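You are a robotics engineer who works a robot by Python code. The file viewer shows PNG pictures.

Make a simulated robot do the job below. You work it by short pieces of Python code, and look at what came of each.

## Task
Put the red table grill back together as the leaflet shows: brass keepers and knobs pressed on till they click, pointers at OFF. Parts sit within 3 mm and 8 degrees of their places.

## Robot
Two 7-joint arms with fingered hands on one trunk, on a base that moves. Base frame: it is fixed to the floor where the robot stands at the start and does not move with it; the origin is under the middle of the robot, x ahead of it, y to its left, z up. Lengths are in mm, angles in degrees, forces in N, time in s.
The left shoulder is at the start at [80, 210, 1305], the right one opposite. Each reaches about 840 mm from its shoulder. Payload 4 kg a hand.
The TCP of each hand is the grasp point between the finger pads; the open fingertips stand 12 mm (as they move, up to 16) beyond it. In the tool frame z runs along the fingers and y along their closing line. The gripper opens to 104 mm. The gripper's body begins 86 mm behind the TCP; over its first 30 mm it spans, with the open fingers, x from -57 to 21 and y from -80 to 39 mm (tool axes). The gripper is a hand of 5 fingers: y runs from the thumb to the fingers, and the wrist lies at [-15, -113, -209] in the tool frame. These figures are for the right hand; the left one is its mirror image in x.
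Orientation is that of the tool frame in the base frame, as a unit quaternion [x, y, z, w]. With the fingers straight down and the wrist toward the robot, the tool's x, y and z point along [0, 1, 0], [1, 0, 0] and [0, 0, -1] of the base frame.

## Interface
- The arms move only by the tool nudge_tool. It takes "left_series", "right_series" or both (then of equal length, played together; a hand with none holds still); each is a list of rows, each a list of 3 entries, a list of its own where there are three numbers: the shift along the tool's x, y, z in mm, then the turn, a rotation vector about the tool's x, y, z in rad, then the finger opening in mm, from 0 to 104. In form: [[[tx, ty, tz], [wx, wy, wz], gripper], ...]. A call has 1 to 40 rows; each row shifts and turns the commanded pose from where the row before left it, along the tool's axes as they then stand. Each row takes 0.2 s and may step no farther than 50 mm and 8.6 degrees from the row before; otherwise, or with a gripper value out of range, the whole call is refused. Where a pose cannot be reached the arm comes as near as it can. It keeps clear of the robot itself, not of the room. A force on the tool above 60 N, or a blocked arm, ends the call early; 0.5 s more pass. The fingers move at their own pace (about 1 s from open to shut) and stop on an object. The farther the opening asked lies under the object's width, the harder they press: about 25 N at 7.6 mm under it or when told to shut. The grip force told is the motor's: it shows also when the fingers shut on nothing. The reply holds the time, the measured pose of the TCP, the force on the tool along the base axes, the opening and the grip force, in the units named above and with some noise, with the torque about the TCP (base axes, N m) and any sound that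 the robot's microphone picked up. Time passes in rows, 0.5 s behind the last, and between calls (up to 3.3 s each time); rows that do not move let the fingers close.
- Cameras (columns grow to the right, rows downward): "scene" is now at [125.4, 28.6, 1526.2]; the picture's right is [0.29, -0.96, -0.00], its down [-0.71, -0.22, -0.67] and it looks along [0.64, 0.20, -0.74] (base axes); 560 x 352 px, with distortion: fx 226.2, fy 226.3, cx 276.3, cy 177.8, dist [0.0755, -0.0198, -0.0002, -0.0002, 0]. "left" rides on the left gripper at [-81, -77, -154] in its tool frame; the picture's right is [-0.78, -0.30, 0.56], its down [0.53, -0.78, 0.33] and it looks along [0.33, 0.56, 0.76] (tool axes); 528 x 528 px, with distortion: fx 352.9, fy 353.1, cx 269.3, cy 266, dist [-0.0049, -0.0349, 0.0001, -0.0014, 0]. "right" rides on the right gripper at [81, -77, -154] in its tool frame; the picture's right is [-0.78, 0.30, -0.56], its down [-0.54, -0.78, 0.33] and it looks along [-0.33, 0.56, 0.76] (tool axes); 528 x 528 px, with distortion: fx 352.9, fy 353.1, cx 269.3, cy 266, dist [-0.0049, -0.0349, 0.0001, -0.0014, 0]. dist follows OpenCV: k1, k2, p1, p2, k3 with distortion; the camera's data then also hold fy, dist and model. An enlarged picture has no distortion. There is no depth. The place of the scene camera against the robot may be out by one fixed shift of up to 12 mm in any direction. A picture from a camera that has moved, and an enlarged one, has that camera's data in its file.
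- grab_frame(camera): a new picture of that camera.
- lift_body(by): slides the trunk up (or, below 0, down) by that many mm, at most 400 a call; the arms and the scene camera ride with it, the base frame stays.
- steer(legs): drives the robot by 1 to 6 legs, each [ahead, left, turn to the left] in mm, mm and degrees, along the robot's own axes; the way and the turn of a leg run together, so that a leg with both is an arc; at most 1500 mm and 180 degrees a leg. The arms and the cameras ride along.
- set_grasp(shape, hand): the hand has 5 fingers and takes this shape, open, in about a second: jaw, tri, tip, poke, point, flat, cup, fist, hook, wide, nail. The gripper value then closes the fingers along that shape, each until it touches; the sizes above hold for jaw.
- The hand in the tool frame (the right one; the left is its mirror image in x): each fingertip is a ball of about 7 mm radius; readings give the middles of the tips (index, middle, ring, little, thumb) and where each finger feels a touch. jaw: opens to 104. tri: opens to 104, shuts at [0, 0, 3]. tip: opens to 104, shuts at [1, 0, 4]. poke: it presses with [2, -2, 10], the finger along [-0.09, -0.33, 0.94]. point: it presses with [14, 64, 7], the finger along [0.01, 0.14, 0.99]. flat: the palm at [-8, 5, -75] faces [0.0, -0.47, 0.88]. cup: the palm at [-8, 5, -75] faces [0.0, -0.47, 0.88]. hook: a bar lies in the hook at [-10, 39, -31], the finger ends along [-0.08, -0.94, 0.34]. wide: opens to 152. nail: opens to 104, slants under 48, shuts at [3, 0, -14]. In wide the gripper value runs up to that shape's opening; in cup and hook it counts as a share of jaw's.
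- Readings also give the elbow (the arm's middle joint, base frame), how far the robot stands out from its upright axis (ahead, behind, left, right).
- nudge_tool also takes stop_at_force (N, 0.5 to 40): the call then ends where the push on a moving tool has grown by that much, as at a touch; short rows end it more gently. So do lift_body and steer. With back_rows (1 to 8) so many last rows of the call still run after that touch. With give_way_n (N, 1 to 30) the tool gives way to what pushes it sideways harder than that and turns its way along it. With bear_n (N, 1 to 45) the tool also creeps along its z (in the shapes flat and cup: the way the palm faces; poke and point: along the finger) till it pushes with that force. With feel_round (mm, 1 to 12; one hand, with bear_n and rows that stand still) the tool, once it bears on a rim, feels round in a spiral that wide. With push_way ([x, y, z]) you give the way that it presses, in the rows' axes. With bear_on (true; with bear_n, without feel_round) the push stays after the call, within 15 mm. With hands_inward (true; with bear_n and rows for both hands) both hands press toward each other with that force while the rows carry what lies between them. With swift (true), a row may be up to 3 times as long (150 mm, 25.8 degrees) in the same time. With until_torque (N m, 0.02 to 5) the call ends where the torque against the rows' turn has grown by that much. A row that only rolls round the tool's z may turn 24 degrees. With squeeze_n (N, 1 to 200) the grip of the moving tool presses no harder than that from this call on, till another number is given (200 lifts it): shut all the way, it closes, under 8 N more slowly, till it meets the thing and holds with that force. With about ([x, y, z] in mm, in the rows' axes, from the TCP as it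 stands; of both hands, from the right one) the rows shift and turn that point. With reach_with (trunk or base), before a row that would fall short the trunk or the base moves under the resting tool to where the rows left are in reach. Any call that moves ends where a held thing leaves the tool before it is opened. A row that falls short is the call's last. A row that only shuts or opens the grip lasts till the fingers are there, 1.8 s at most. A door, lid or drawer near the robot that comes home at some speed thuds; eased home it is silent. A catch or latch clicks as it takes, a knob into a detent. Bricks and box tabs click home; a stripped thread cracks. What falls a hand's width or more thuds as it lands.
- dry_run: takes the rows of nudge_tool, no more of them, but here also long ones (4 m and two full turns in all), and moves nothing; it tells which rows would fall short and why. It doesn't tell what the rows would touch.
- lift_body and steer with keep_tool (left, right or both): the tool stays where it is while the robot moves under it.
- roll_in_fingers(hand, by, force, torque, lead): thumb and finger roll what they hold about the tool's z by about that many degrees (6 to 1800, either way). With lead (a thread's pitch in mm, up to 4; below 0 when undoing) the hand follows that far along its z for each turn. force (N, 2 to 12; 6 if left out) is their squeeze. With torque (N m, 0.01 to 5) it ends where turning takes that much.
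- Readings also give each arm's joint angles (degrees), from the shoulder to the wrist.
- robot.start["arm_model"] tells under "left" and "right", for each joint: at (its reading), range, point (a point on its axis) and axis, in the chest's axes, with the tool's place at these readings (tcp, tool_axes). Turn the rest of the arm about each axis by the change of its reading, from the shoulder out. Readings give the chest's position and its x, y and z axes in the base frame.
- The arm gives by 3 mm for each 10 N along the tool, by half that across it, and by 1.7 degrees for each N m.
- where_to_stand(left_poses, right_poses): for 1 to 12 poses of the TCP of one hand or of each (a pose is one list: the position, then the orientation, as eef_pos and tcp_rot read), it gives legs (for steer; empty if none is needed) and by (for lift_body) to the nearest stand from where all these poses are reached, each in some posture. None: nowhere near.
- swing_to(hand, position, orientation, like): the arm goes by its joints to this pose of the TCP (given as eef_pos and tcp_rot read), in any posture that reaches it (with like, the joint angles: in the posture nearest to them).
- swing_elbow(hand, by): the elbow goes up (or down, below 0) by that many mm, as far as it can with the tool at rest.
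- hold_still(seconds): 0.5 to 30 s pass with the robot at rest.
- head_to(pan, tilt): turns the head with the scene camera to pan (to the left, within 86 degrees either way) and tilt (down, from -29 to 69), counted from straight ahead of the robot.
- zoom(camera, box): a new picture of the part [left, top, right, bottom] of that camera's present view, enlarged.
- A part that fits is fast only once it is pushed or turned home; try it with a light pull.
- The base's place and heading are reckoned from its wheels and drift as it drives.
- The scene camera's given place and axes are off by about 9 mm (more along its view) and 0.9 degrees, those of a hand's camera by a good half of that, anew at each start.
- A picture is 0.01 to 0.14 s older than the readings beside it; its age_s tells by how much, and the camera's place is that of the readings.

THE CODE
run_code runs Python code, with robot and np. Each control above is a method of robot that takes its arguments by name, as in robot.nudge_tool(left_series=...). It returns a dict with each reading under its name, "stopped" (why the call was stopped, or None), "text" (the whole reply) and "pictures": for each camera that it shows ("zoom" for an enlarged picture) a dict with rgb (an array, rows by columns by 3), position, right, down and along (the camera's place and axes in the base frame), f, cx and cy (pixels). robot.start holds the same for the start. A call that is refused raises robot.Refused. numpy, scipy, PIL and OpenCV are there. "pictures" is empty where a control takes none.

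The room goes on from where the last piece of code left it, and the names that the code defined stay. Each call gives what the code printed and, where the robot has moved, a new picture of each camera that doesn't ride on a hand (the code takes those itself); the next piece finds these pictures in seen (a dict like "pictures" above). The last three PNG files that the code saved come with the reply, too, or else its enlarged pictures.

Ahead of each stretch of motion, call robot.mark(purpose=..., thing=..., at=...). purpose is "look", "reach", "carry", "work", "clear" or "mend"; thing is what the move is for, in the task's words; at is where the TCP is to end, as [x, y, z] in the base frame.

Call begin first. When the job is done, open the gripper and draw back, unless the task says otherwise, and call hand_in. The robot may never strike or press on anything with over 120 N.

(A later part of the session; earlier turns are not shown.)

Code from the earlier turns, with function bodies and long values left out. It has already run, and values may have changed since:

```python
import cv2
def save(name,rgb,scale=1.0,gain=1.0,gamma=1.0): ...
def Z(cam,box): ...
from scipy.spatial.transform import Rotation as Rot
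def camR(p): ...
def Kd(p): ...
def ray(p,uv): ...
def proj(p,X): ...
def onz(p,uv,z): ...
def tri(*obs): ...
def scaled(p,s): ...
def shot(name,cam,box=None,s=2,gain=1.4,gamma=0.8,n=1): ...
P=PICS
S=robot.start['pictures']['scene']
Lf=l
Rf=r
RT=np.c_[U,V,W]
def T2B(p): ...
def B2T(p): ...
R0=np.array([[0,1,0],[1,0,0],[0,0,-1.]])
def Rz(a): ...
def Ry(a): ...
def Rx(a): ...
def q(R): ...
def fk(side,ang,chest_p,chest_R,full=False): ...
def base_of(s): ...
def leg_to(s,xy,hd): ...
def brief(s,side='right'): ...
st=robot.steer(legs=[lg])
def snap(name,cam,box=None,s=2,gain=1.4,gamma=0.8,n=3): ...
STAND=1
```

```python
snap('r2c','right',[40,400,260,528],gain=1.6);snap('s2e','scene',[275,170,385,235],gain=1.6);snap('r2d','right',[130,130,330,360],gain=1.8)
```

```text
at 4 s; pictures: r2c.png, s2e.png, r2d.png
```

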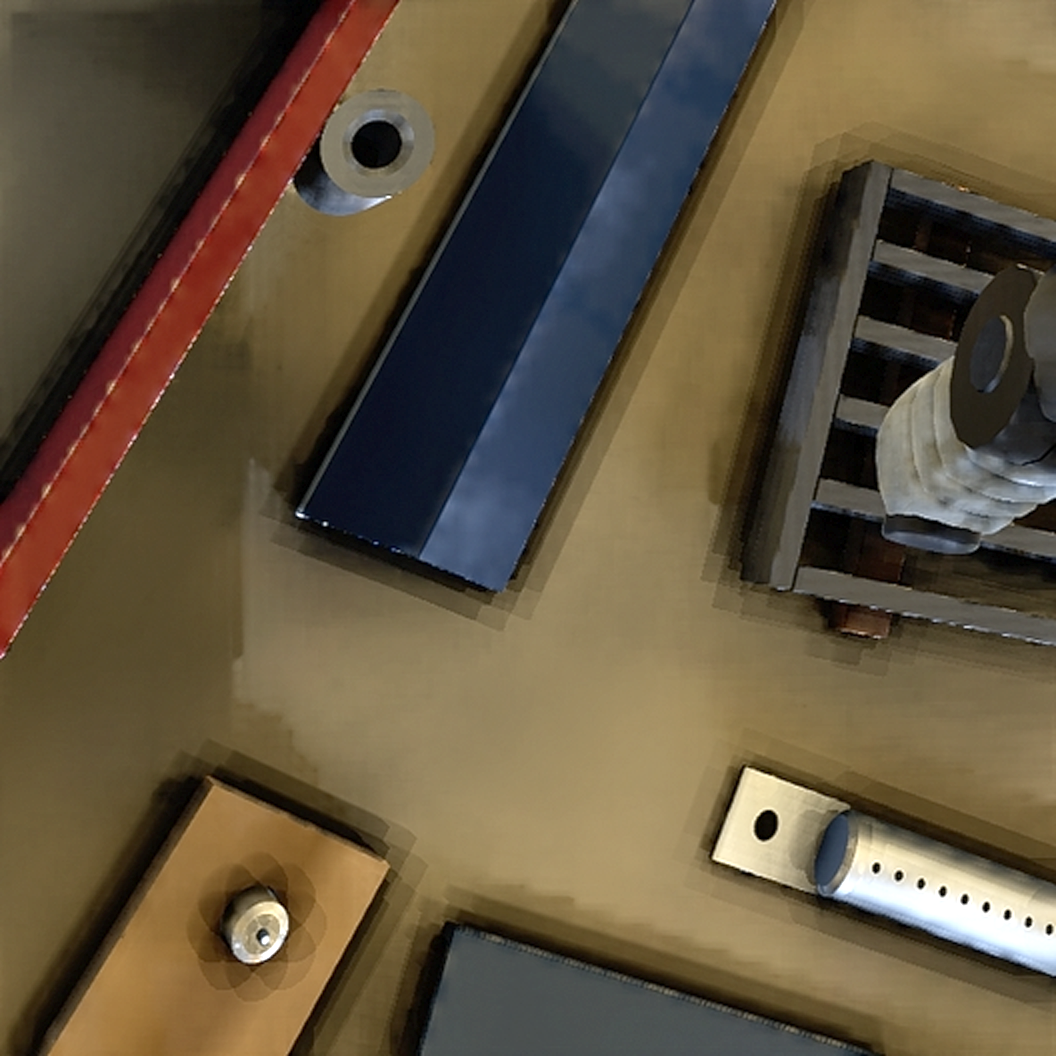

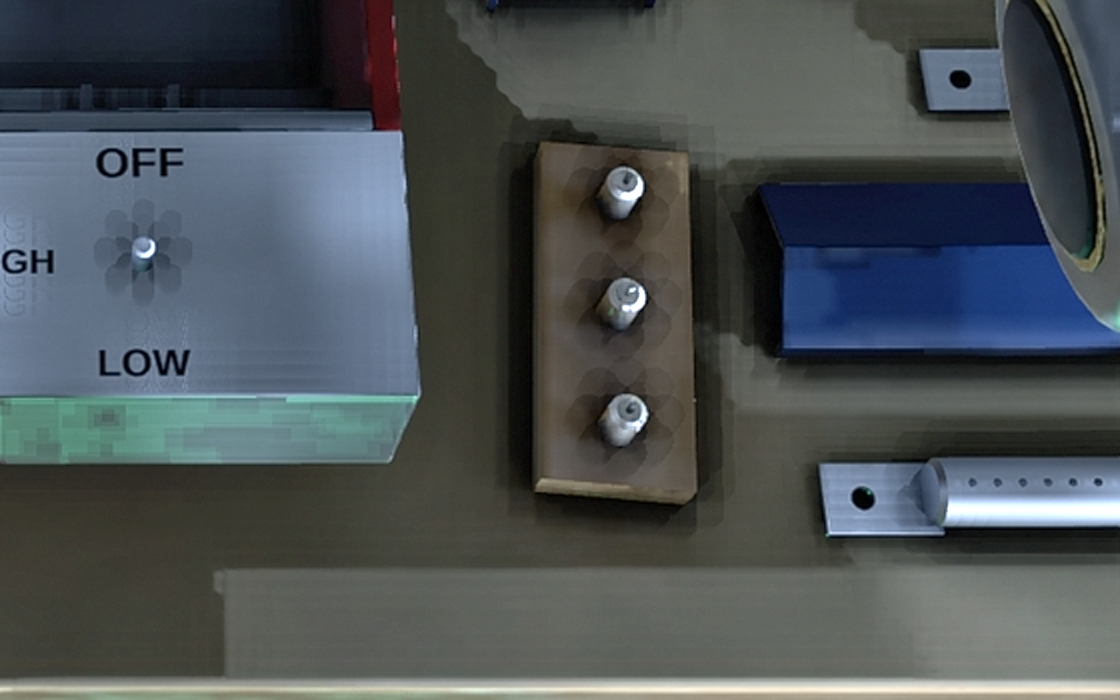

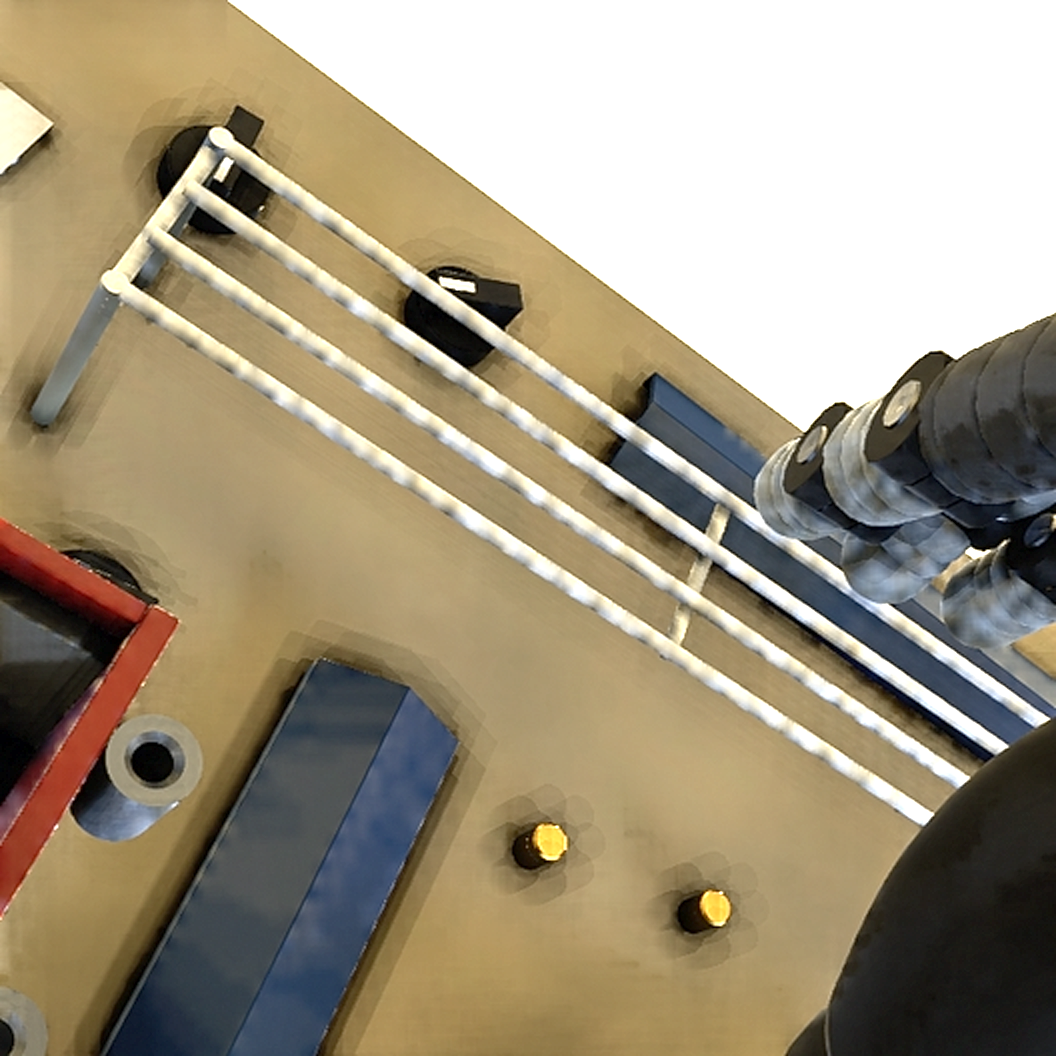

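```python
P['S0']=dict(S); P['S0'].update(cam='scene',stand=0,view='s0')
P['L0']=scaled(Lf,1.5); P['R0']=scaled(Rf,1.5)
for k in ['s0a','s0b','s0c','s0d']: P[k].update(cam='scene',stand=0,view='s0')
for k in ['r0a','r0b','R0']: P[k].update(cam='right',stand=0,view='r0')
for k in ['l0a','l0b','L0']: P[k].update(cam='left',stand=0,view='l0')
P['s1'].update(cam='scene',stand=0,view='s1')
for k in P:
    if 'view' not in P[k]: P[k]['view']=k[:2]
OBS={}
def ob(pic,**kw):
    for k,v in kw.items(): OBS[(pic,k)]=np.array(v,float)
ob('s0a',b1h=(203,620),b2h=(278,298),b1c=(160,594),t1rL=(117,404),t1rR=(822,401),b2c=(240,276),grFL=(160,128))
ob('r0a',b1h=(379,592),b2h=(579,338),b1c=(351,558),t1rL=(383,381),t1rR=(911,566),b2c=(558,309),t2rF=(303,133),ig1=(262,281),ig2=(224,361),ig3=(183,444),k3=(808,33))
ob('l0a',b1h=(856,530),b2h=(558,270),b1c=(785,558),t1rL=(555,468),b2c=(504,298),t2rF=(187,531),ig1=(367,558),ig2=(459,605),ig3=(561,656),k1=(41,109),gFR=(297,651),gFRb=(374,821))
ob('s0b',gBR=(710,53),spR=(581,494),soR=(653,212),soM=(413,214),soL=(177,216),piR=(572,207),piM=(334,207),slRF=(745,173),slRB=(736,89),k1=(963,185),k2=(1082,174),gFR=(760,574),gFRb=(750,672),t2rF=(886,459),t2rB=(839,155),ig1=(916,562),ig2=(918,625))
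ob('l0b',gBR=(495,113),spR=(937,646),soR=(637,384),soM=(393,691),piR=(540,481),piM=(301,783),slRF=(685,145),slRB=(565,98),k1=(928,19),t2rB=(831,125))
ob('s0c',k1=(508,338),k2=(635,324),k3=(781,352),t2rB=(374,304),t2rF=(425,629),slRF=(274,323),slRB=(264,232),gBR=(237,194),soR=(176,367),piR=(89,358),rkBR=(852,97),rkFR=(885,169),rkBL=(104,105),rkFL=(105,176))
ob('r0b',k1=(319,474),k2=(501,554),k3=(658,692),t2rB=(136,310),rkBR=(877,409),rkFR=(872,518))
ob('l2b',piL=(205,664),piM=(555,419),piR=(989,116),soL=(323,599),soM=(701,340),gBkL=(519,668),gBkR=(822,479),gLb=(400,812),gLf=(520,1021),gFrL=(740,984))
ob('l2a',spL=(478,930))
ob('l2',slLF=(510,579),gBL=(484,440))
ob('s2a',piL=(394,169),piM=(604,167),piR=(813,164),soL=(466,175),soM=(675,173),soR=(885,170),slRB=(965,77),slRF=(973,177),slLF=(196,186),gBR=(941,33),gBL=(247,42),gBkL=(528,262),gBkR=(687,261),gLb=(438,287),gLf=(427,403),gFrL=(514,430),gFR=(986,634),gFRb=(969,672),t2rB=(1043,73))
ob('s2b',spL=(826,634),slLF=(693,44))
ob('s2c',gBR=(656,63),slRB=(702,150),slRF=(717,346),soR=(548,332),soM=(141,336),piR=(409,320),t2rB=(853,142),k1=(1060,197),gBkR=(162,507))
ob('s2d',gBL=(270,80),piL=(554,327),piM=(959,324),soL=(693,340),slLF=(171,359),gBkL=(813,508),gLb=(641,560))
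ob('s2e',spR=(143,247),gFR=(420,395),gFRb=(391,461),ig1=(627,178),ig2=(632,291),ig3=(631,410),b1h=(863,497),b2h=(960,79),b1c=(819,464),b2c=(920,49),t1rL=(783,246))
ob('r2b',gBR=(746,408),piR=(310,470),soR=(474,577),slRB=(720,550),slRF=(553,837),t2rB=(981,476),rkFL=(678,61))
ob('r2c',slRF=(378,144),t2rF=(420,557),ig1=(264,937),b2h=(766,825),b2c=(746,767))
ob('r2d',gBR=(178,622),slRB=(154,761),t2rB=(411,687),k1=(549,842),k2=(715,908),rkFL=(113,282),rkBL=(221,138))
CAL={c:np.zeros(6) for c in ['scene','left','right']}; CAL['shift']=np.zeros(3)
STD={0:np.zeros(3),1:np.zeros(3)}; VW={}; PTS={}
REF=1
def stand_T(s):
    # correction about a pivot near the work, in T frame
    piv=np.array([900,0,0.]); R_=Rz(s[2]); return R_,piv+np.array([s[0],s[1],0])-R_@piv
def campose(p,cal=None,std=None,vw=None):
    cal=cal or CAL; std=std or STD; vw=VW if vw is None else vw
    Rc=RT.T@camR(p).T; c=RT.T@np.array(p['position'],float)
    if '_Ro' not in p:
        u_,_,v_=np.linalg.svd(Rc); p['_Ro']=u_@v_
    Rc=p['_Ro']
    e=cal[p['cam']]+vw.get(p['view'],0)
    c=c+Rc@e[:3]; Rc=Rc@Rot.from_rotvec(np.radians(e[3:])).as_matrix()
    if p['cam']=='scene': c=c+cal['shift']
    R_,t_=stand_T(std.get(p['stand'],np.zeros(3)))
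    return R_@c+t_,R_@Rc
def nrm(p,uv):
    K,d=Kd(p); return cv2.undistortPointsIter(np.array(uv,float).reshape(-1,1,2),K,d,None,None,(3,50,1e-9)).reshape(-1,2)
def wray(pic,uv):
    p=P[pic]; c,Rc=campose(p); v=Rc@np.r_[nrm(p,uv)[0],1]; return c,v/np.linalg.norm(v)
def wz(pic,uv,z):
    o,v=wray(pic,uv); return o+v*(z-o[2])/v[2]
def wplane(pic,uv,ax,val):
    o,v=wray(pic,uv); return o+v*(val-o[ax])/v[ax]
def wproj(pic,X):
    p=P[pic]; c,Rc=campose(p); K,d=Kd(p)
    cc=(np.atleast_2d(np.array(X,float))-c)@Rc
    return cv2.projectPoints(cc.reshape(-1,1,3),np.zeros(3),np.zeros(3),K,d)[0].reshape(-1,2)
def wtri(*obs):
    A=np.zeros((3,3));b=np.zeros(3);rs=[]
    for pic,uv in obs:
        o,v=wray(pic,uv);M=np.eye(3)-np.outer(v,v);A+=M;b+=M@o;rs.append((o,M))
    X=np.linalg.solve(A+1e-9*np.eye(3),b); return X,[round(float(np.linalg.norm(M@(X-o))),1) for o,M in rs]
SAMEZ=[['piL','piM','piR'],['soL','soM','soR'],['slRF','slRB','slLF'],['k1','k2','k3'],['ig1','ig2','ig3'],['spL','spR','spM'],['gBR','gBL','gFR'][:2],['b1h','b2h','b1c','b2c'],['t1rL','t1rR','t2rF','t2rB'],['rkFL','rkBL','rkFR','rkBR'],['gBkL','gBkR','gLb','gLf','gFrL']]
ZFIX={}
def ba(verbose=True,thr=3.0):
    names={}
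    for (pic,n) in OBS: names.setdefault(n,set()).add(P[pic]['view'])
    pts=[n for n in names if len(names[n])>=2]
    for n in pts:
        if n not in PTS: PTS[n]=wtri(*[(pic,uv) for (pic,m),uv in OBS.items() if m==n])[0]
    pics=sorted({pic for (pic,n) in OBS if n in pts}); views=sorted({P[k]['view'] for k in pics}); stands=sorted({P[k]['stand'] for k in pics}-{REF})
    data={k:([pts.index(n) for (pic,n) in OBS if pic==k and n in pts],nrm(P[k],[uv for (pic,n),uv in OBS.items() if pic==k and n in pts])) for k in pics}
    nS=21; nV=nS+3*len(stands); nP=nV+6*len(views)
    x0=np.r_[CAL['scene'],CAL['left'],CAL['right'],CAL['shift'],np.ravel([STD.get(s,np.zeros(3)) for s in stands]),np.ravel([VW.get(v,np.zeros(6)) for v in views]),np.ravel([PTS[n] for n in pts])]
    sig=np.r_[[6,6,8,.6,.6,.6],[3.5,3.5,4,.4,.4,.4]*2,[5,5,5],[15,15,1.5]*len(stands),[.4,.4,.4,.07,.07,.07]*len(views)]
    def unpack(x):
        return ({'scene':x[:6],'left':x[6:12],'right':x[12:18],'shift':x[18:21]},{**{s:x[nS+3*i:nS+3*i+3] for i,s in enumerate(stands)},REF:np.zeros(3)},{v:x[nV+6*i:nV+6*i+6] for i,v in enumerate(views)},x[nP:].reshape(-1,3))
    def picres(k,cal,std,vw,X):
        c,Rc=campose(P[k],cal,std,vw); idx,m=data[k]; cc=(X[idx]-c)@Rc
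        return ((cc[:,:2]/cc[:,2:]-m)*P[k]['f']/1.3)
    zg=[[pts.index(n) for n in g if n in pts] for g in SAMEZ]; zg=[g for g in zg if len(g)>1]
    zf=[(pts.index(n),z) for n,z in ZFIX.items() if n in pts]
    def f(x):
        cal,std,vw,X=unpack(x)
        return np.concatenate([picres(k,cal,std,vw,X).ravel() for k in pics]+[x[:nP]/sig]+[(X[g,2]-X[g,2].mean())/0.3 for g in zg]+[np.array([(X[i,2]-z)/0.4 for i,z in zf])])
    from scipy.sparse import lil_matrix
    nr=len(f(x0)); Sp=lil_matrix((nr,len(x0)),dtype=int); r0=0
    for k in pics:
        idx,m=data[k]; n2=2*len(idx); ci={'scene':0,'left':6,'right':12}[P[k]['cam']]
        Sp[r0:r0+n2,ci:ci+6]=1
        if ci==0: Sp[r0:r0+n2,18:21]=1
        if P[k]['stand'] in stands: j=nS+3*stands.index(P[k]['stand']); Sp[r0:r0+n2,j:j+3]=1
        j=nV+6*views.index(P[k]['view']); Sp[r0:r0+n2,j:j+6]=1
        for a,i in enumerate(idx): Sp[r0+2*a:r0+2*a+2,nP+3*i:nP+3*i+3]=1
        r0+=n2
    nobs=r0
    for j in range(nP): Sp[r0+j,j]=1
    r0+=nP
    for g in zg:
        for i in g: Sp[r0:r0+len(g),nP+3*i+2]=1
        r0+=len(g)
    for i,z in zf: Sp[r0,nP+3*i+2]=1; r0+=1
    from scipy.optimize._numdiff import approx_derivative, group_columns
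    Sp=Sp.tocsr(); grp=group_columns(Sp); x=x0.copy()
    for it in range(15):
        r_=f(x); J=approx_derivative(f,x,method='2-point',abs_step=1e-4,sparsity=(Sp,grp)).toarray()
        w=np.ones(nr); e=np.repeat(np.linalg.norm(r_[:nobs].reshape(-1,2),axis=1),2)
        if it>1: w[:nobs]=1/(1+(e/2.5)**2)
        H=J.T@(J*w[:,None]); dx=-np.linalg.solve(H+1e-7*np.eye(len(x)),J.T@(w*r_)); x+=dx
        if it>4 and np.abs(dx).max()<0.01: break
    C=np.sqrt(np.diag(np.linalg.inv(H+1e-7*np.eye(len(x)))))
    cal,std,vw,X=unpack(x); CAL.update({k:v.copy() for k,v in cal.items()}); STD.update({k:v.copy() for k,v in std.items()}); VW.update({k:v.copy() for k,v in vw.items()})
    global PSD; PSD={}
    for i,n in enumerate(pts): PTS[n]=X[i].copy(); PSD[n]=C[nP+3*i:nP+3*i+3]
    r_=f(x); print('rms px',1.3*np.sqrt(np.mean(r_[:nobs]**2)),'n',nobs//2)
    for k in pics:
        for i,e in zip(data[k][0],picres(k,cal,std,vw,X)*1.3):
            if np.linalg.norm(e)>thr: print('  out',k,pts[i],e)
    if verbose:
        for i,c in enumerate(['scene','left','right']): print(c,CAL[c],'+-',C[6*i:6*i+6])
        print('shift',CAL['shift'],'stands',{s:STD[s] for s in stands[-3:]})
def show(*ns):
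    for n in (ns or sorted(PTS)): print(n,PTS[n],'+-',PSD.get(n))
ba(); show()
```

```text
rms px 11.228997182421063 n 156
  out l0a t1rL [-4.24 -2.25]
  out l0a k1 [-100.24  152.21]
  out l0b t2rB [-70.75  29.01]
  out l2 gBL [-3.11  0.55]
  out r0a ig1 [ 1.5  -3.37]
  out s0b spR [ 0.16 -4.19]
  out s2a gLb [1.72 2.74]
  out s2e ig3 [ 2.43 -4.34]
scene [ -1.69  -0.62 -20.08  -1.01  -1.11   0.17] +- [4.12 3.21 3.64 0.11 0.17 0.19]
left [ 1.33 -0.79 11.99  0.23 -0.59  0.03] +- [2.22 2.31 2.83 0.18 0.13 0.19]
right [  1.78   1.1  -10.65  -0.44  -0.13   0.24] +- [2.78 2.37 2.91 0.14 0.19 0.17]
shift [-3.31  0.98  1.24] stands {0: array([-0.73, -6.13, -0.45])}
b1c [ 664.11 -251.78  762.84] +- [2.68 3.87 5.99]
b1h [ 652.92 -264.9   762.82] +- [2.69 3.97 5.99]
b2c [ 816.49 -310.    762.86] +- [3.35 4.46 5.99]
b2h [ 804.84 -322.42  763.01] +- [3.3  4.55 5.99]
gBL [1004.39  308.58  922.06] +- [4.45 3.65 4.64]
gBR [1003.61  -97.68  922.06] +- [4.34 3.07 4.62]
gBkL [919.76 155.41 814.66] +- [3.82 2.76 5.62]
gBkR [919.08  56.08 814.57] +- [3.8  2.6  5.61]
gFR [638.44 -96.08 923.46] +- [2.4  2.75 4.66]
gFRb [638.99 -96.57 858.97] +- [2.44 2.8  5.24]
gFrL [801.44 155.43 814.65] +- [2.93 2.66 5.62]
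gLb [899.81 210.1  814.67] +- [3.69 2.98 5.62]
gLf [820.95 210.55 814.61] +- [3.09 2.93 5.62]
ig1 [ 753.8  -191.62  797.55] +- [2.86 3.48 5.66]
ig2 [ 713.22 -187.94  797.78] +- [2.7  3.42 5.66]
ig3 [ 674.05 -184.24  797.76] +- [2.59 3.38 5.66]
k1 [1071.96 -263.62  777.02] +- [5.17 4.38 5.88]
k2 [1083.09 -337.47  776.96] +- [5.37 4.99 5.88]
k3 [1055.83 -413.13  777.  ] +- [5.33 5.61 5.89]
piL [964.73 235.78 852.22] +- [4.09 3.15 5.17]
piM [964.54 105.6  852.18] +- [4.05 2.66 5.17]
piR [964.39 -24.42 852.21] +- [4.05 2.77 5.16]
rkBL [1191.45  -36.92  853.24] +- [6.2  3.26 5.31]
rkBR [1191.29 -465.62  853.25] +- [7.16 6.31 5.31]
rkFL [1121.36  -36.33  853.22] +- [5.48 3.1  5.3 ]
rkFR [1121.61 -466.27  853.25] +- [6.49 6.21 5.31]
slLF [900.01 320.03 923.64] +- [3.61 3.64 4.6 ]
slRB [ 969.32 -108.84  923.71] +- [4.06 3.08 4.59]
slRF [ 899.09 -108.54  923.57] +- [3.52 2.98 4.59]
soL [961.87 191.75 848.53] +- [4.04 2.93 5.2 ]
soM [961.38  61.48 848.51] +- [4.01 2.62 5.2 ]
soR [961.08 -68.76 848.57] +- [4.05 2.93 5.2 ]
spL [677.18 236.96 934.56] +- [2.35 2.95 4.52]
spR [676.45 -23.34 934.48] +- [2.41 2.45 4.52]
t1rL [ 733.05 -243.66  785.56] +- [2.84 3.85 5.77]
t1rR [ 732.45 -500.49  785.59] +- [3.47 6.09 5.77]
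t2rB [1091.79 -189.11  785.55] +- [5.33 3.89 5.77]
t2rF [ 836.27 -187.93  785.57] +- [3.29 3.52 5.76]
at 4 s; pictures: none, as the robot has not moved
```

```python
OBS[('l0a','k2')]=OBS.pop(('l0a','k1')); OBS.pop(('l0b','t2rB')); OBS.pop(('l2','gBL')); OBS.pop(('s0b','spR'))
ba(); show('b1h','piL','piM','piR','gBR','gFR','soR','spL')
zt=PTS['b1h'][2]-2
print('table edge',wz('s2',(300,473),zt),wz('s2',(800,474),zt),wz('s2e',(500,681),zt),'back',wz('r2d',(230,0),zt),wz('r2d',(800,425),zt),'right',wz('r0a',(990,877),zt),wz('r0b',(955,495),zt))
zg=PTS['gBR'][2]
print('front wall',[wz('s2a',uv,zg) for uv in [(153,487),(975,484),(957,473),(172,476)]])
print('back wall',[wz('s2c',uv,zg) for uv in [(633,64),(632,81),(656,63)]])
for z in (zt+15,zt+25,zt+35):
    print(z,'tray',[wz('s2b',uv,z) for uv in [(415,143),(672,129),(440,569),(612,562)]], wz('l2',(522,614),z))
print([wz('s2b',uv,zt) for uv in [(692,160),(450,594),(610,586)]])
snap('l2d','left',[190,280,360,480],gain=1.3)
```

```text
rms px 0.9018939503558029 n 151
  out l0a t1rL [-4.15 -2.26]
  out r0a ig1 [ 1.57 -3.42]
  out s2a gLb [1.74 2.75]
  out s2e ig3 [ 2.46 -4.41]
scene [ -1.66  -0.18 -21.01  -1.    -1.14   0.19] +- [4.12 3.22 3.66 0.11 0.17 0.19]
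left [ 0.94 -0.93 11.95  0.17 -0.6   0.07] +- [2.22 2.3  2.83 0.18 0.13 0.19]
right [  1.66   1.13 -10.58  -0.42  -0.15   0.25] +- [2.77 2.37 2.91 0.14 0.19 0.17]
shift [-3.04  0.94  0.9 ] stands {0: array([-1.34, -6.28, -0.45])}
b1h [ 652.73 -264.87  761.8 ] +- [2.7  3.98 6.02]
piL [965.   236.5  851.64] +- [4.1  3.15 5.2 ]
piM [964.75 106.12 851.61] +- [4.05 2.65 5.19]
piR [964.56 -24.08 851.61] +- [4.05 2.77 5.19]
gBR [1003.88  -97.48  921.42] +- [4.35 3.08 4.65]
gFR [638.11 -95.84 923.13] +- [2.41 2.75 4.68]
soR [961.26 -68.46 847.92] +- [4.05 2.93 5.22]
spL [677.01 237.53 934.44] +- [2.36 2.96 4.52]
table edge [595.04 430.   759.8 ] [ 589.66 -381.61  759.8 ] [ 594.03 -140.73  759.8 ] back [1331.1   -2.3  759.8] [1330.63 -308.26  759.8 ] right [ 590.21 -573.06  759.8 ] [1325.65 -573.44  759.8 ]
front wall [array([718.02, 311.11, 921.42]), array([715.89, -96.84, 921.42]), array([721.91, -88.4 , 921.42]), array([723.95, 302.68, 921.42])]
back wall [array([1004.03,  -90.67,  921.42]), array([997.43, -90.  , 921.42]), array([1004.29,  -97.59,  921.42])]
774.8002010748033 tray [array([962.85, 509.96, 774.8 ]), array([968.44, 401.5 , 774.8 ]), array([767.08, 454.83, 774.8 ]), array([769.42, 388.74, 774.8 ])] [966.65 400.38 774.8 ]
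784.8002010748033 tray [array([955.97, 503.15, 784.8 ]), array([961.49, 396.14, 784.8 ]), array([762.82, 448.76, 784.8 ]), array([765.13, 383.55, 784.8 ])] [960.54 395.01 784.8 ]
794.8002010748033 tray [array([949.1 , 496.33, 794.8 ]), array([954.54, 390.78, 794.8 ]), array([758.57, 442.68, 794.8 ]), array([760.84, 378.36, 794.8 ])] [954.43 389.65 794.8 ]
[array([962.82, 398.01, 759.8 ]), array([762.86, 457.61, 759.8 ]), array([765.69, 395.36, 759.8 ])]
at 4 s; pictures: l2d.png
```

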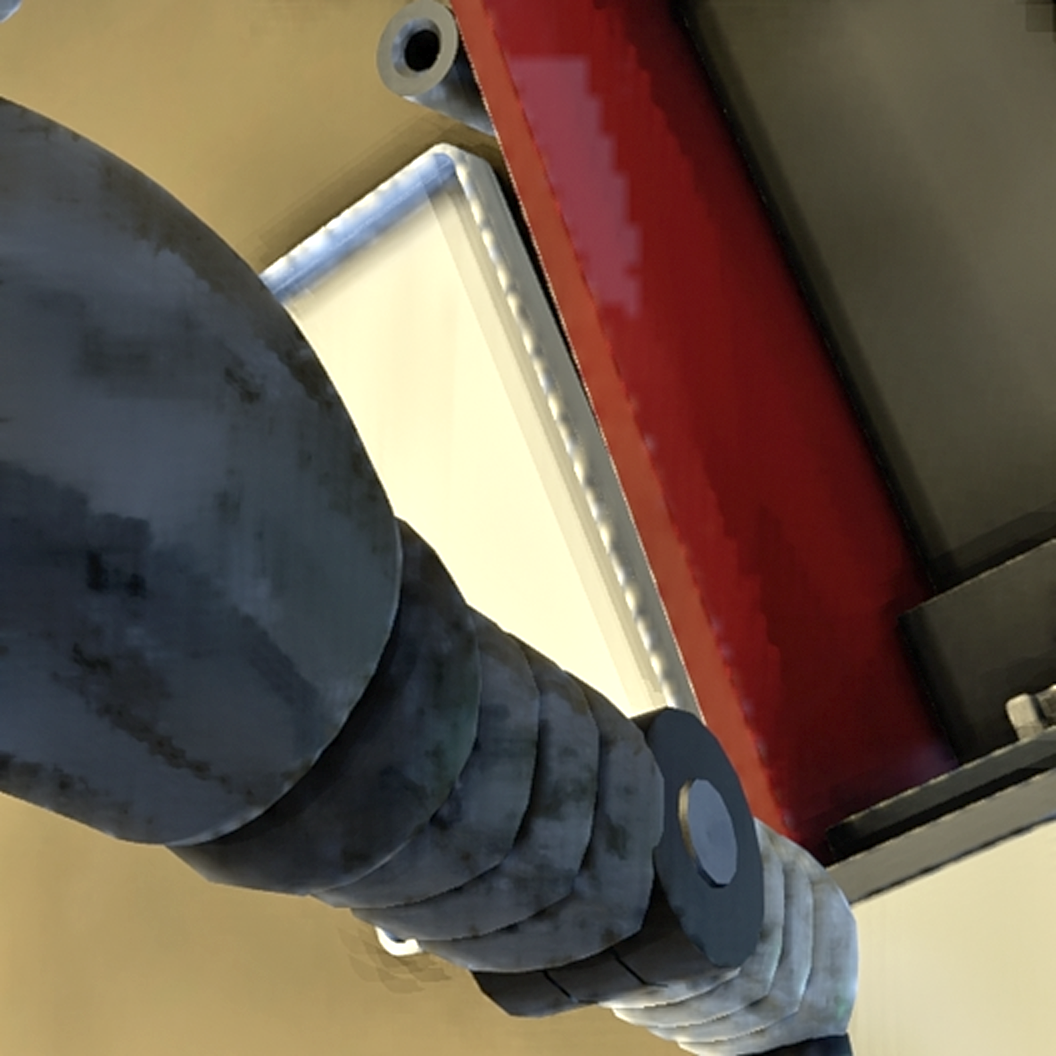

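```python
def pose(s,side):
    return B2T(s[side+'_eef_pos']),RT.T@Rot.from_quat(s[side+'_tcp_rot']).as_matrix()
def ori(yaw=0,pitch=0,roll=0):
    # pitch>0: fingers lean forward (toward tool +y); roll>0: fingers lean toward tool +x
    return Rz(yaw)@Ry(-pitch)@Rx(roll)@R0
def rows_from(p0,R0_,seq):
    rows=[];p,Rr=np.array(p0,float),R0_
    for p1,R1,g in seq:
        p1=np.array(p1,float)
        rows.append([(Rr.T@(p1-p)).tolist(),Rot.from_matrix(Rr.T@R1).as_rotvec().tolist(),float(g)]); p,Rr=p1,R1
    return rows
print(ori(0,20,0)[:,2],ori(0,0,20)[:,2])
b=B2T(np.r_[base_of(st)[:2],0]); print(b)
p0,Rr0=pose(st,'right')
seq=[(b+[400,-150,950],ori(45,0,0),0),(b+[330,0,770],ori(100,0,0),0)]+[(b+[x,0,770],ori(120,0,0),0) for x in range(300,40,-15)]
r_=robot.dry_run(right_series=rows_from(p0,Rr0,seq)); print(r_['text'])
```

```text
[ 0.34  0.   -0.94] [ 0.    0.34 -0.94]
[351.43  -3.93   0.  ]
every row is in reach
right fingertips at the last pose, as now bent (base frame): [[333.0, 145.0, 767.0], [344.0, 158.0, 766.0], [355.0, 171.0, 770.0], [367.0, 180.0, 789.0], [422.0, 70.0, 768.0]]
at 4 s; pictures: scene
```

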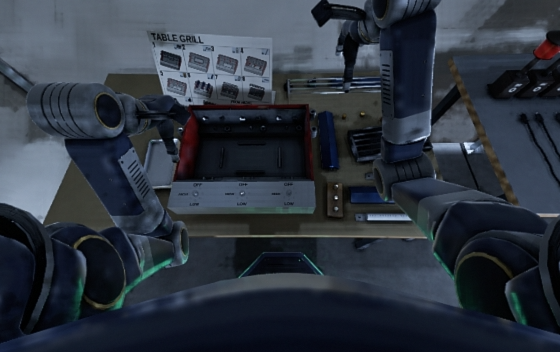

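```python
for z in (1200,1100,1000,900,850,800,760,700):
    xs=list(range(300,-200,-20))
    seq=[(b+[400,-150,1000],ori(45,0,0),0),(b+[330,0,z],ori(100,0,0),0)]+[(b+[x,0,z],ori(120,0,0),0) for x in xs]
    r_=robot.dry_run(right_series=rows_from(p0,Rr0,seq)); print(z,r_['text'][:700]); print()
```

```text
1200 right hand would fall short: row 13, 14, 15, 16, 17, 18, 19, 20, 21, 22, 23, 24, 25, 26, 27 (row 13: the arm would meet the robot's body; short by 10.0 mm and 0.0 degrees; no clear posture reaches the last pose from here; it does with the base 100.0 mm ahead and 0.0 to the left; with reach_with the robot looks for a place from which the rows are in reach)
right fingertips at the last pose, as now bent (base frame): [[117.0, 80.0, 1196.0], [128.0, 93.0, 1195.0], [140.0, 105.0, 1199.0], [152.0, 115.0, 1218.0], [207.0, 4.0, 1197.0]]

1100 right hand would fall short: row 14, 15, 16, 17, 18, 19, 20, 21, 22, 23, 24, 25, 26, 27 (row 14: the arm would meet the robot's body; short by 24.0 mm and 0.0 degrees; no clear posture reaches the last pose from here; it does with the base 100.0 mm ahead and 0.0 to the left; with reach_with the robot looks for a place from which the rows are in reach)
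right fingertips at the last pose, as now bent (base frame): [[118.0, 80.0, 1096.0], [128.0, 93.0, 1095.0], [140.0, 105.0, 1099.0], [152.0, 115.0, 1118.0], [207.0, 4.0, 1097.0]]

1000 right hand would fall short: row 19, 20, 21, 22, 23, 24, 25, 26, 27 (row 19: the arm would meet the robot's body; short by 6.0 mm and 0.0 degrees; no clear posture reaches the last pose from here; it does with the base 100.0 mm ahead and 0.0 to the left; with reach_with the robot looks for a place from which the rows are in reach)
right fingertips at the last pose, as now bent (base frame): [[118.0, 80.0, 996.0], [129.0, 93.0, 995.0], [140.0, 105.0, 999.0], [152.0, 115.0, 1018.0], [207.0, 4.0, 997.0]]

900 right hand would fall short: row 19, 20, 21, 22, 23, 24, 25, 26, 27 (row 19: the arm would meet the robot's body; short by 6.0 mm and 0.0 degrees; no clear posture reaches the last pose from here; it does with the base 100.0 mm ahead and 0.0 to the left; with reach_with the robot looks for a place from which the rows are in reach)
right fingertips at the last pose, as now bent (base frame): [[118.0, 80.0, 896.0], [129.0, 93.0, 895.0], [140.0, 105.0, 899.0], [152.0, 115.0, 918.0], [207.0, 4.0, 897.0]]

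850 right hand would fall short: row 19, 20, 21, 22, 23, 24, 25, 26, 27 (row 19: the arm would meet the robot's body; short by 6.0 mm and 0.0 degrees; no clear posture reaches the last pose from here; it does with the base 100.0 mm ahead and 0.0 to the left; with reach_with the robot looks for a place from which the rows are in reach)
right fingertips at the last pose, as now bent (base frame): [[118.0, 80.0, 846.0], [129.0, 93.0, 845.0], [140.0, 105.0, 849.0], [152.0, 115.0, 868.0], [207.0, 4.0, 847.0]]

800 right hand would fall short: row 19, 20, 21, 22, 23, 24, 25, 26, 27 (row 19: the arm would meet the robot's body; short by 6.0 mm and 0.0 degrees; no clear posture reaches the last pose from here; it does with the base 100.0 mm ahead and 0.0 to the left; with reach_with the robot looks for a place from which the rows are in reach)
right fingertips at the last pose, as now bent (base frame): [[118.0, 80.0, 796.0], [129.0, 93.0, 795.0], [140.0, 105.0, 799.0], [152.0, 115.0, 818.0], [207.0, 4.0, 797.0]]

760 right hand would fall short: row 19, 20, 21, 22, 23, 24, 25, 26, 27 (row 19: the arm would meet the robot's body; short by 6.0 mm and 0.0 degrees; no clear posture reaches the last pose from here; it does with the base 100.0 mm ahead and 0.0 to the left; with reach_with the robot looks for a place from which the rows are in reach)
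right fingertips at the last pose, as now bent (base frame): [[118.0, 80.0, 756.0], [129.0, 93.0, 755.0], [140.0, 105.0, 759.0], [152.0, 115.0, 778.0], [207.0, 4.0, 757.0]]

700 right hand would fall short: row 19, 20, 21, 22, 23, 24, 25, 26, 27 (row 19: the arm would meet the robot's body; short by 6.0 mm and 0.0 degrees; no clear posture reaches the last pose from here; it does with the base 100.0 mm ahead and 0.0 to the left; with reach_with the robot looks for a place from which the rows are in reach)
right fingertips at the last pose, as now bent (base frame): [[118.0, 80.0, 696.0], [129.0, 93.0, 695.0], [140.0, 106.0, 699.0], [152.0, 115.0, 718.0], [208.0, 4.0, 697.0]]
at 4 s; pictures: scene
```

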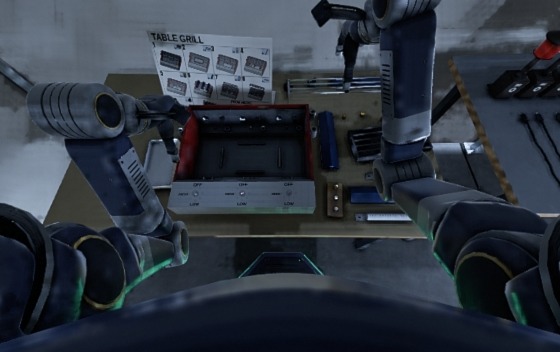

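```python
lg=leg_to(st,T2B((450,20,0)),16.9); print(lg)
robot.mark(purpose='reach',thing='drip tray (step 2)',at=T2B((863,444,780)).tolist())
st=robot.steer(legs=[lg]); STAND=2; STD[2]=np.zeros(3)
print(B2T(np.r_[base_of(st)[:2],0]),base_of(st)[2],st['stopped'],st['clock'])
st=robot.set_grasp(shape='wide',hand='left')
print(st['left_fingertips'],st['left_grip_width'])
VID=[3]
def snap(name,cam,box=None,s=2,gain=1.4,gamma=0.8,n=3,view=None):
    p=shot(name,cam,box,s,gain,gamma,n); p['cam']=cam; p['st']=st; p['stand']=STAND; p['view']=view or f"{cam[0]}@{st['clock']}"; return p
snap('s3','scene',None,gain=1.2);snap('l3','left',None,gain=1.2);snap('r3','right',None,gain=1.3)
```

```text
[98.5031206590919, 24.190453958821628, 0.29999999999999716]
[454.38  21.54   0.  ] 16.8 None 6.1
[[-7.0, 80.9, -13.0], [10.5, 79.9, -11.2], [27.9, 81.8, -15.7], [45.8, 75.4, -34.8], [0.4, -81.9, -14.0]] 148.3
at 7 s; pictures: scene, s3.png, l3.png, r3.png
```

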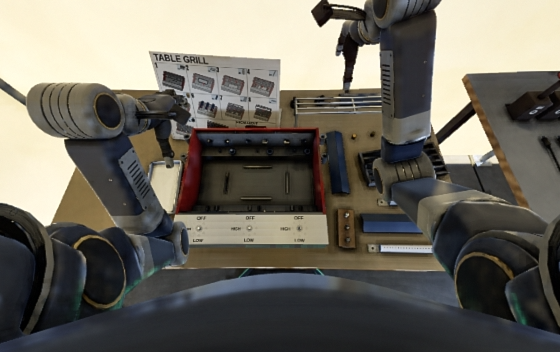

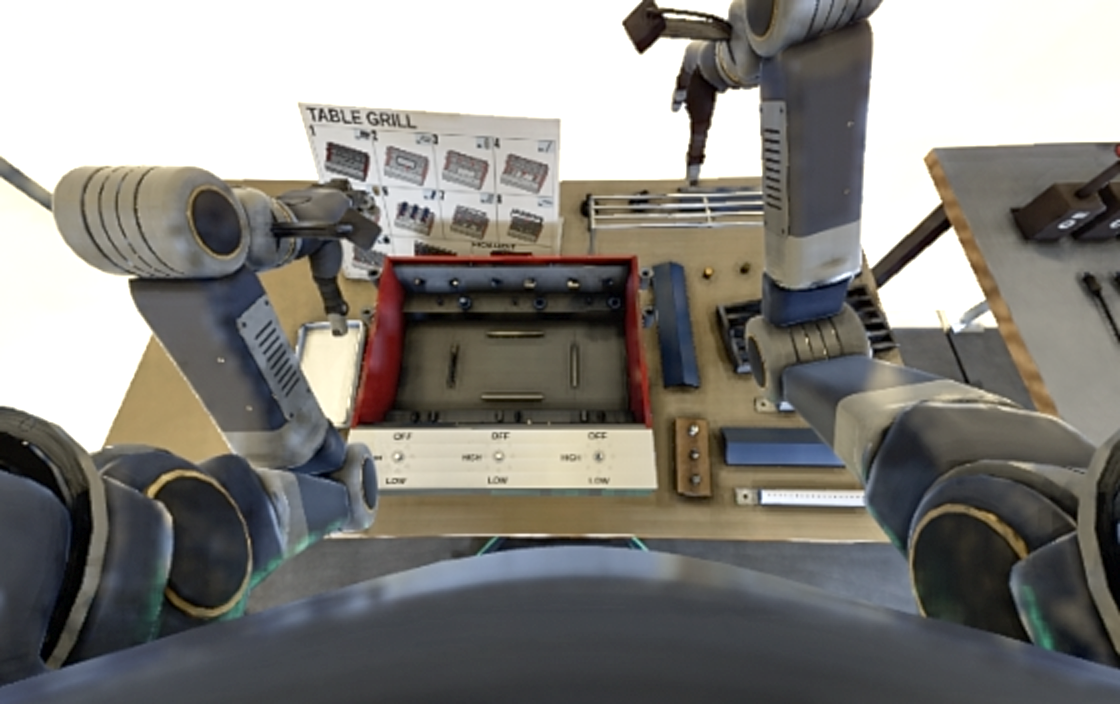

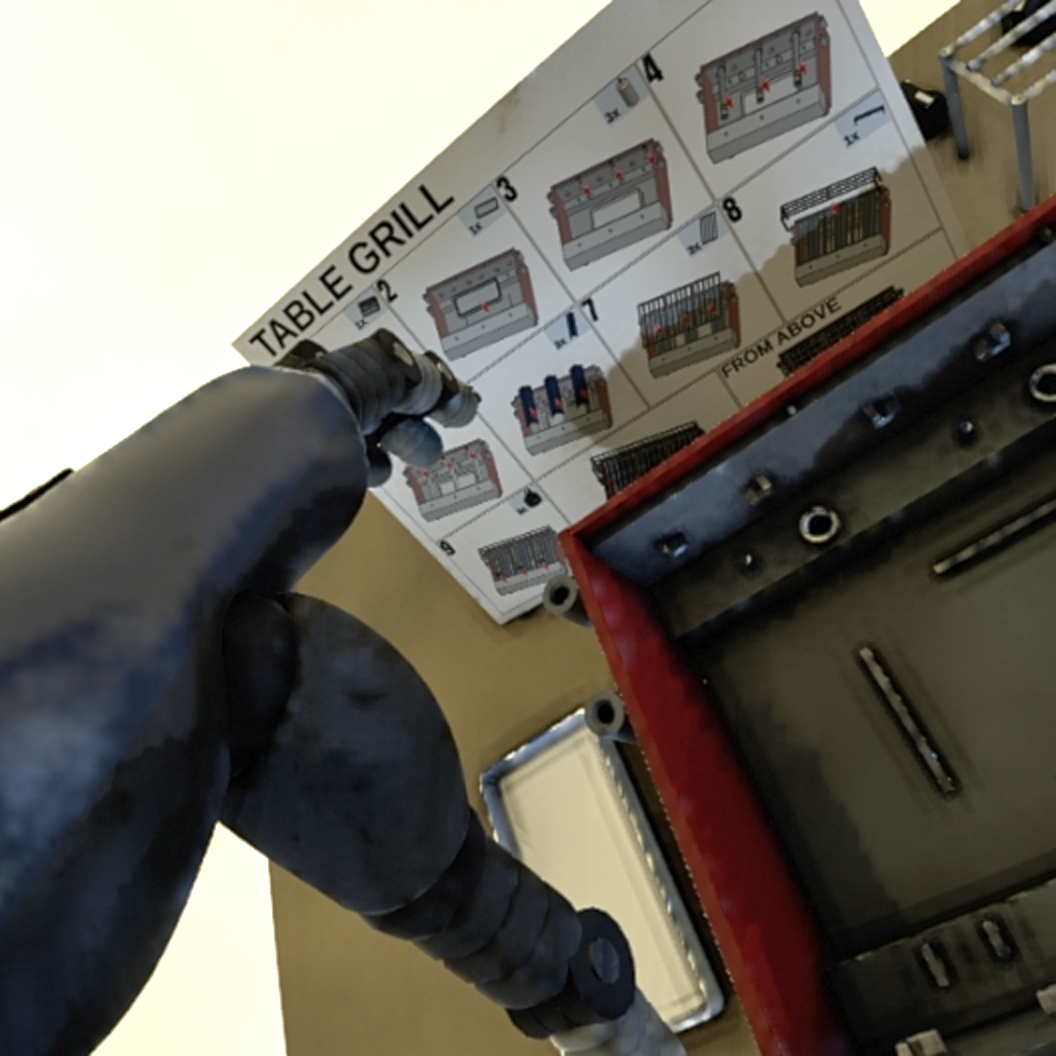

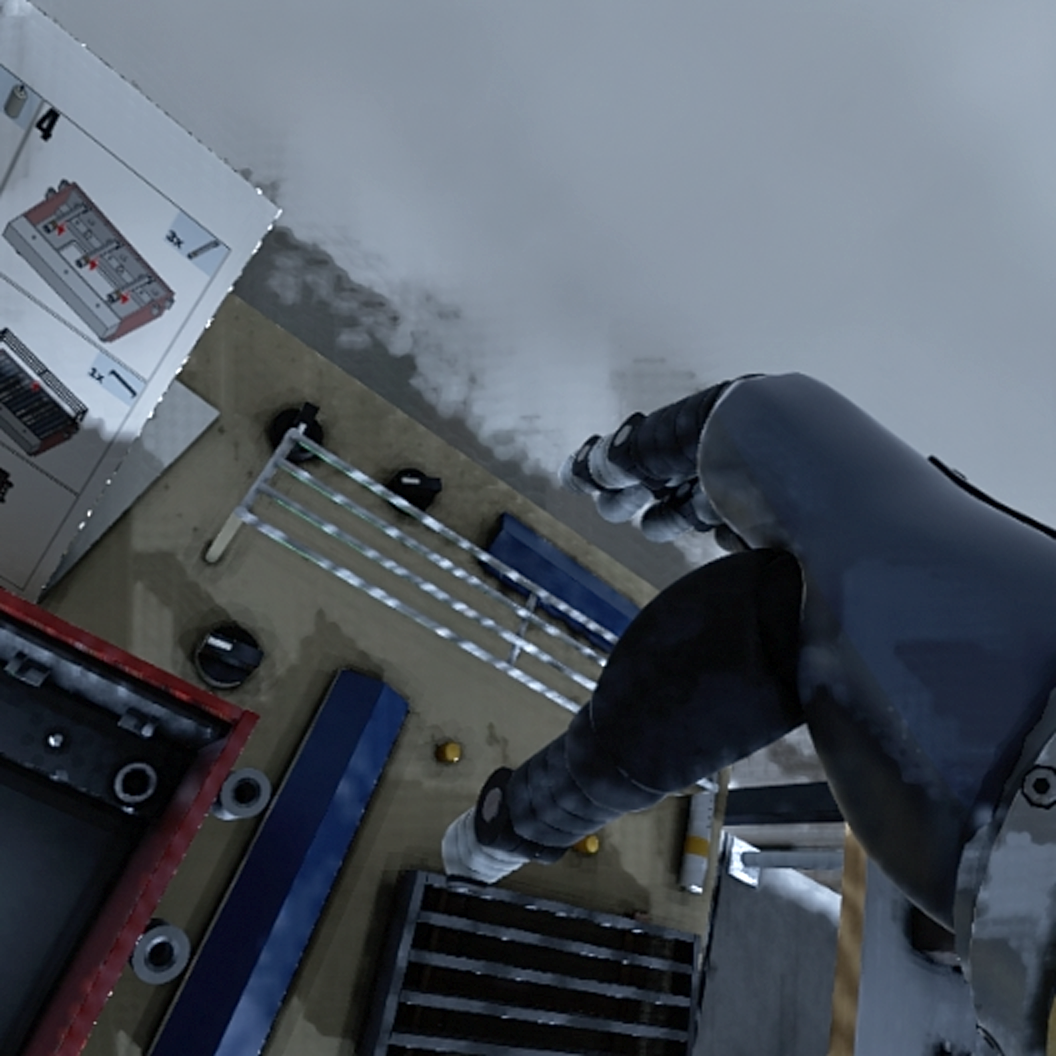

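```python
def quiet(name,cam,box=None,n=2,s=2,view=None):
    ps=[(Z(cam,box) if box is not None else robot.grab_frame(camera=cam)['pictures'][cam]) for i in range(n)]
    p=dict(ps[0]); p['rgb']=np.mean([q_['rgb'].astype(np.float32) for q_ in ps],0).round().astype(np.uint8)
    p=scaled(p,s); p.update(cam=cam,st=st,stand=STAND,view=view or f"{cam[0]}@{st['clock']}"); P[name]=p; return p
quiet('s3a','scene',[165,120,255,180]);quiet('s3b','scene',[250,120,340,180]);quiet('s3c','scene',[170,195,260,250]);quiet('s3d','scene',[270,195,385,260]);quiet('s3e','scene',[150,50,285,135]);quiet('s3f','scene',[135,150,215,225])
quiet('l3a','left',[330,180,528,400]);quiet('l3b','left',[220,270,400,528]);quiet('l3c','left',[200,20,460,260])
quiet('r3a','right',[0,300,200,500]);quiet('r3b','right',[80,180,280,380]);quiet('r3c','right',[0,20,160,260])
def ortho(pic,X,ex,ey,half,res):
    n=int(round(half/res)); g=np.arange(-n,n+1)*res; A,B=np.meshgrid(g,g)
    W_=np.array(X)+A[...,None]*np.array(ex)+B[...,None]*np.array(ey)
    p=P[pic]; c,Rc=campose(p); cc=(W_.reshape(-1,3)-c)@Rc; x=cc[:,0]/cc[:,2]; y=cc[:,1]/cc[:,2]
    K,d=Kd(p); r2=x*x+y*y; k=1+d[0]*r2+d[1]*r2*r2
    xd=x*k+2*d[2]*x*y+d[3]*(r2+2*x*x); yd=y*k+d[2]*(r2+2*y*y)+2*d[3]*x*y
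    mx=(K[0,0]*xd+K[0,2]).reshape(A.shape).astype(np.float32); my=(K[1,1]*yd+K[1,2]).reshape(A.shape).astype(np.float32)
    h,w=p['rgb'].shape[:2]; ok=(mx>=0)&(mx<w-1)&(my>=0)&(my<h-1)&(cc[:,2].reshape(A.shape)>0)
    return cv2.remap(p['rgb'],mx,my,cv2.INTER_CUBIC),ok
EXH=np.array([0,-1.,0]);EYH=np.array([-1.,0,0])
def pxmm(pic,X):
    c,_=campose(P[pic]); return P[pic]['f']/np.linalg.norm(np.array(X)-c)
def gray(a): return cv2.cvtColor(a,cv2.COLOR_RGB2GRAY).astype(np.float32)
def subpk(M):
    _,v,_,(i,j)=cv2.minMaxLoc(M); dx=dy=0
    if 0<i<M.shape[1]-1 and 0<j<M.shape[0]-1:
        dx=.5*(M[j,i-1]-M[j,i+1])/(M[j,i-1]-2*v+M[j,i+1]-1e-12); dy=.5*(M[j-1,i]-M[j+1,i])/(M[j-1,i]-2*v+M[j+1,i]-1e-12); return v,i+dx,j+dy
    return -1,i,j
PATCH={}
def defpatch(name,pic,uv,X0,ex,ey,half):
    o,v=wray(pic,uv); nn=np.cross(ex,ey); X=o+v*((X0-o)@nn)/(v@nn)
    PATCH[name]=dict(pic=pic,uv=np.array(uv,float),ex=np.array(ex),ey=np.array(ey),half=half); PTS[name]=X; OBS[(pic,name)]=np.array(uv,float)
def matchpatch(pic,name,search=8,thr=0.72):
    d=PATCH[name]; X=PTS[name]; ex,ey=d['ex'],d['ey']; res=0.25
    o,v=wray(d['pic'],d['uv']); nn=np.cross(ex,ey); Xr=o+v*((X-o)@nn)/(v@nn)
    uv=wproj(pic,X)[0]; h,w=P[pic]['rgb'].shape[:2]
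    if not(0<uv[0]<w and 0<uv[1]<h): return None
    I,ok=ortho(pic,X,ex,ey,d['half']+search,res); m=int(search/res)
    if not ok[m:-m,m:-m].all(): return None
    T_,ok2=ortho(d['pic'],Xr,ex,ey,d['half'],res)
    def pre(a):
        a=np.log(gray(a)+20); return cv2.GaussianBlur(a,(0,0),2)-cv2.GaussianBlur(a,(0,0),12)
    M=cv2.matchTemplate(pre(I),pre(T_),cv2.TM_CCOEFF_NORMED); v_,i,j=subpk(M)
    if v_<thr: return None
    return wproj(pic,X+ex*(i-(M.shape[1]-1)/2)*res+ey*(j-(M.shape[0]-1)/2)*res)[0],v_
for nm,a in [('8',[('l2c',(519,260)),('r2a',(181,360))]),('4r',[('l2',(796,115)),('r2a',(578,672))]),('7',[('l2c',(217,500)),('l3',(586,299))]),('8b',[('l2c',(519,260)),('l3',(717,197))]),('FA',[('l2c',(697,543)),('s2d',(876,33))]),('tl',[('l2',(203,288)),('s2',(294,62))]),('tr',[('r2a',(877,268)),('s2',(544,76))]),('bl',[('l3',(502,624)),('s3',(344,279))])]:
    print(nm,wtri(*a))
def view(*names,gain=1.5,gamma=0.8):
    for k in names: save(k+'.png',P[k]['rgb'],1,gain,gamma)
view('l3b','s3f',gain=1.1)
```

```text
8 (array([1137.55,  137.32,  921.59]), [0.9, 0.9])
4r (array([1138.23,   36.81,  878.18]), [22.1, 22.1])
7 (array([1116.45,  229.74,  944.66]), [2.8, 2.8])
8b (array([1138.14,  136.18,  923.19]), [1.8, 1.8])
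FA (array([1090.12,  140.74,  849.3 ]), [0.7, 0.7])
tl (array([1218.23,  438.58, 1026.31]), [0.5, 0.5])
tr (array([1196.93,   24.8 , 1016.64]), [0.6, 0.6])
bl (array([1115.7 ,  495.07,  696.15]), [1.2, 1.2])
at 7 s; pictures: l3b.png, s3f.png
```

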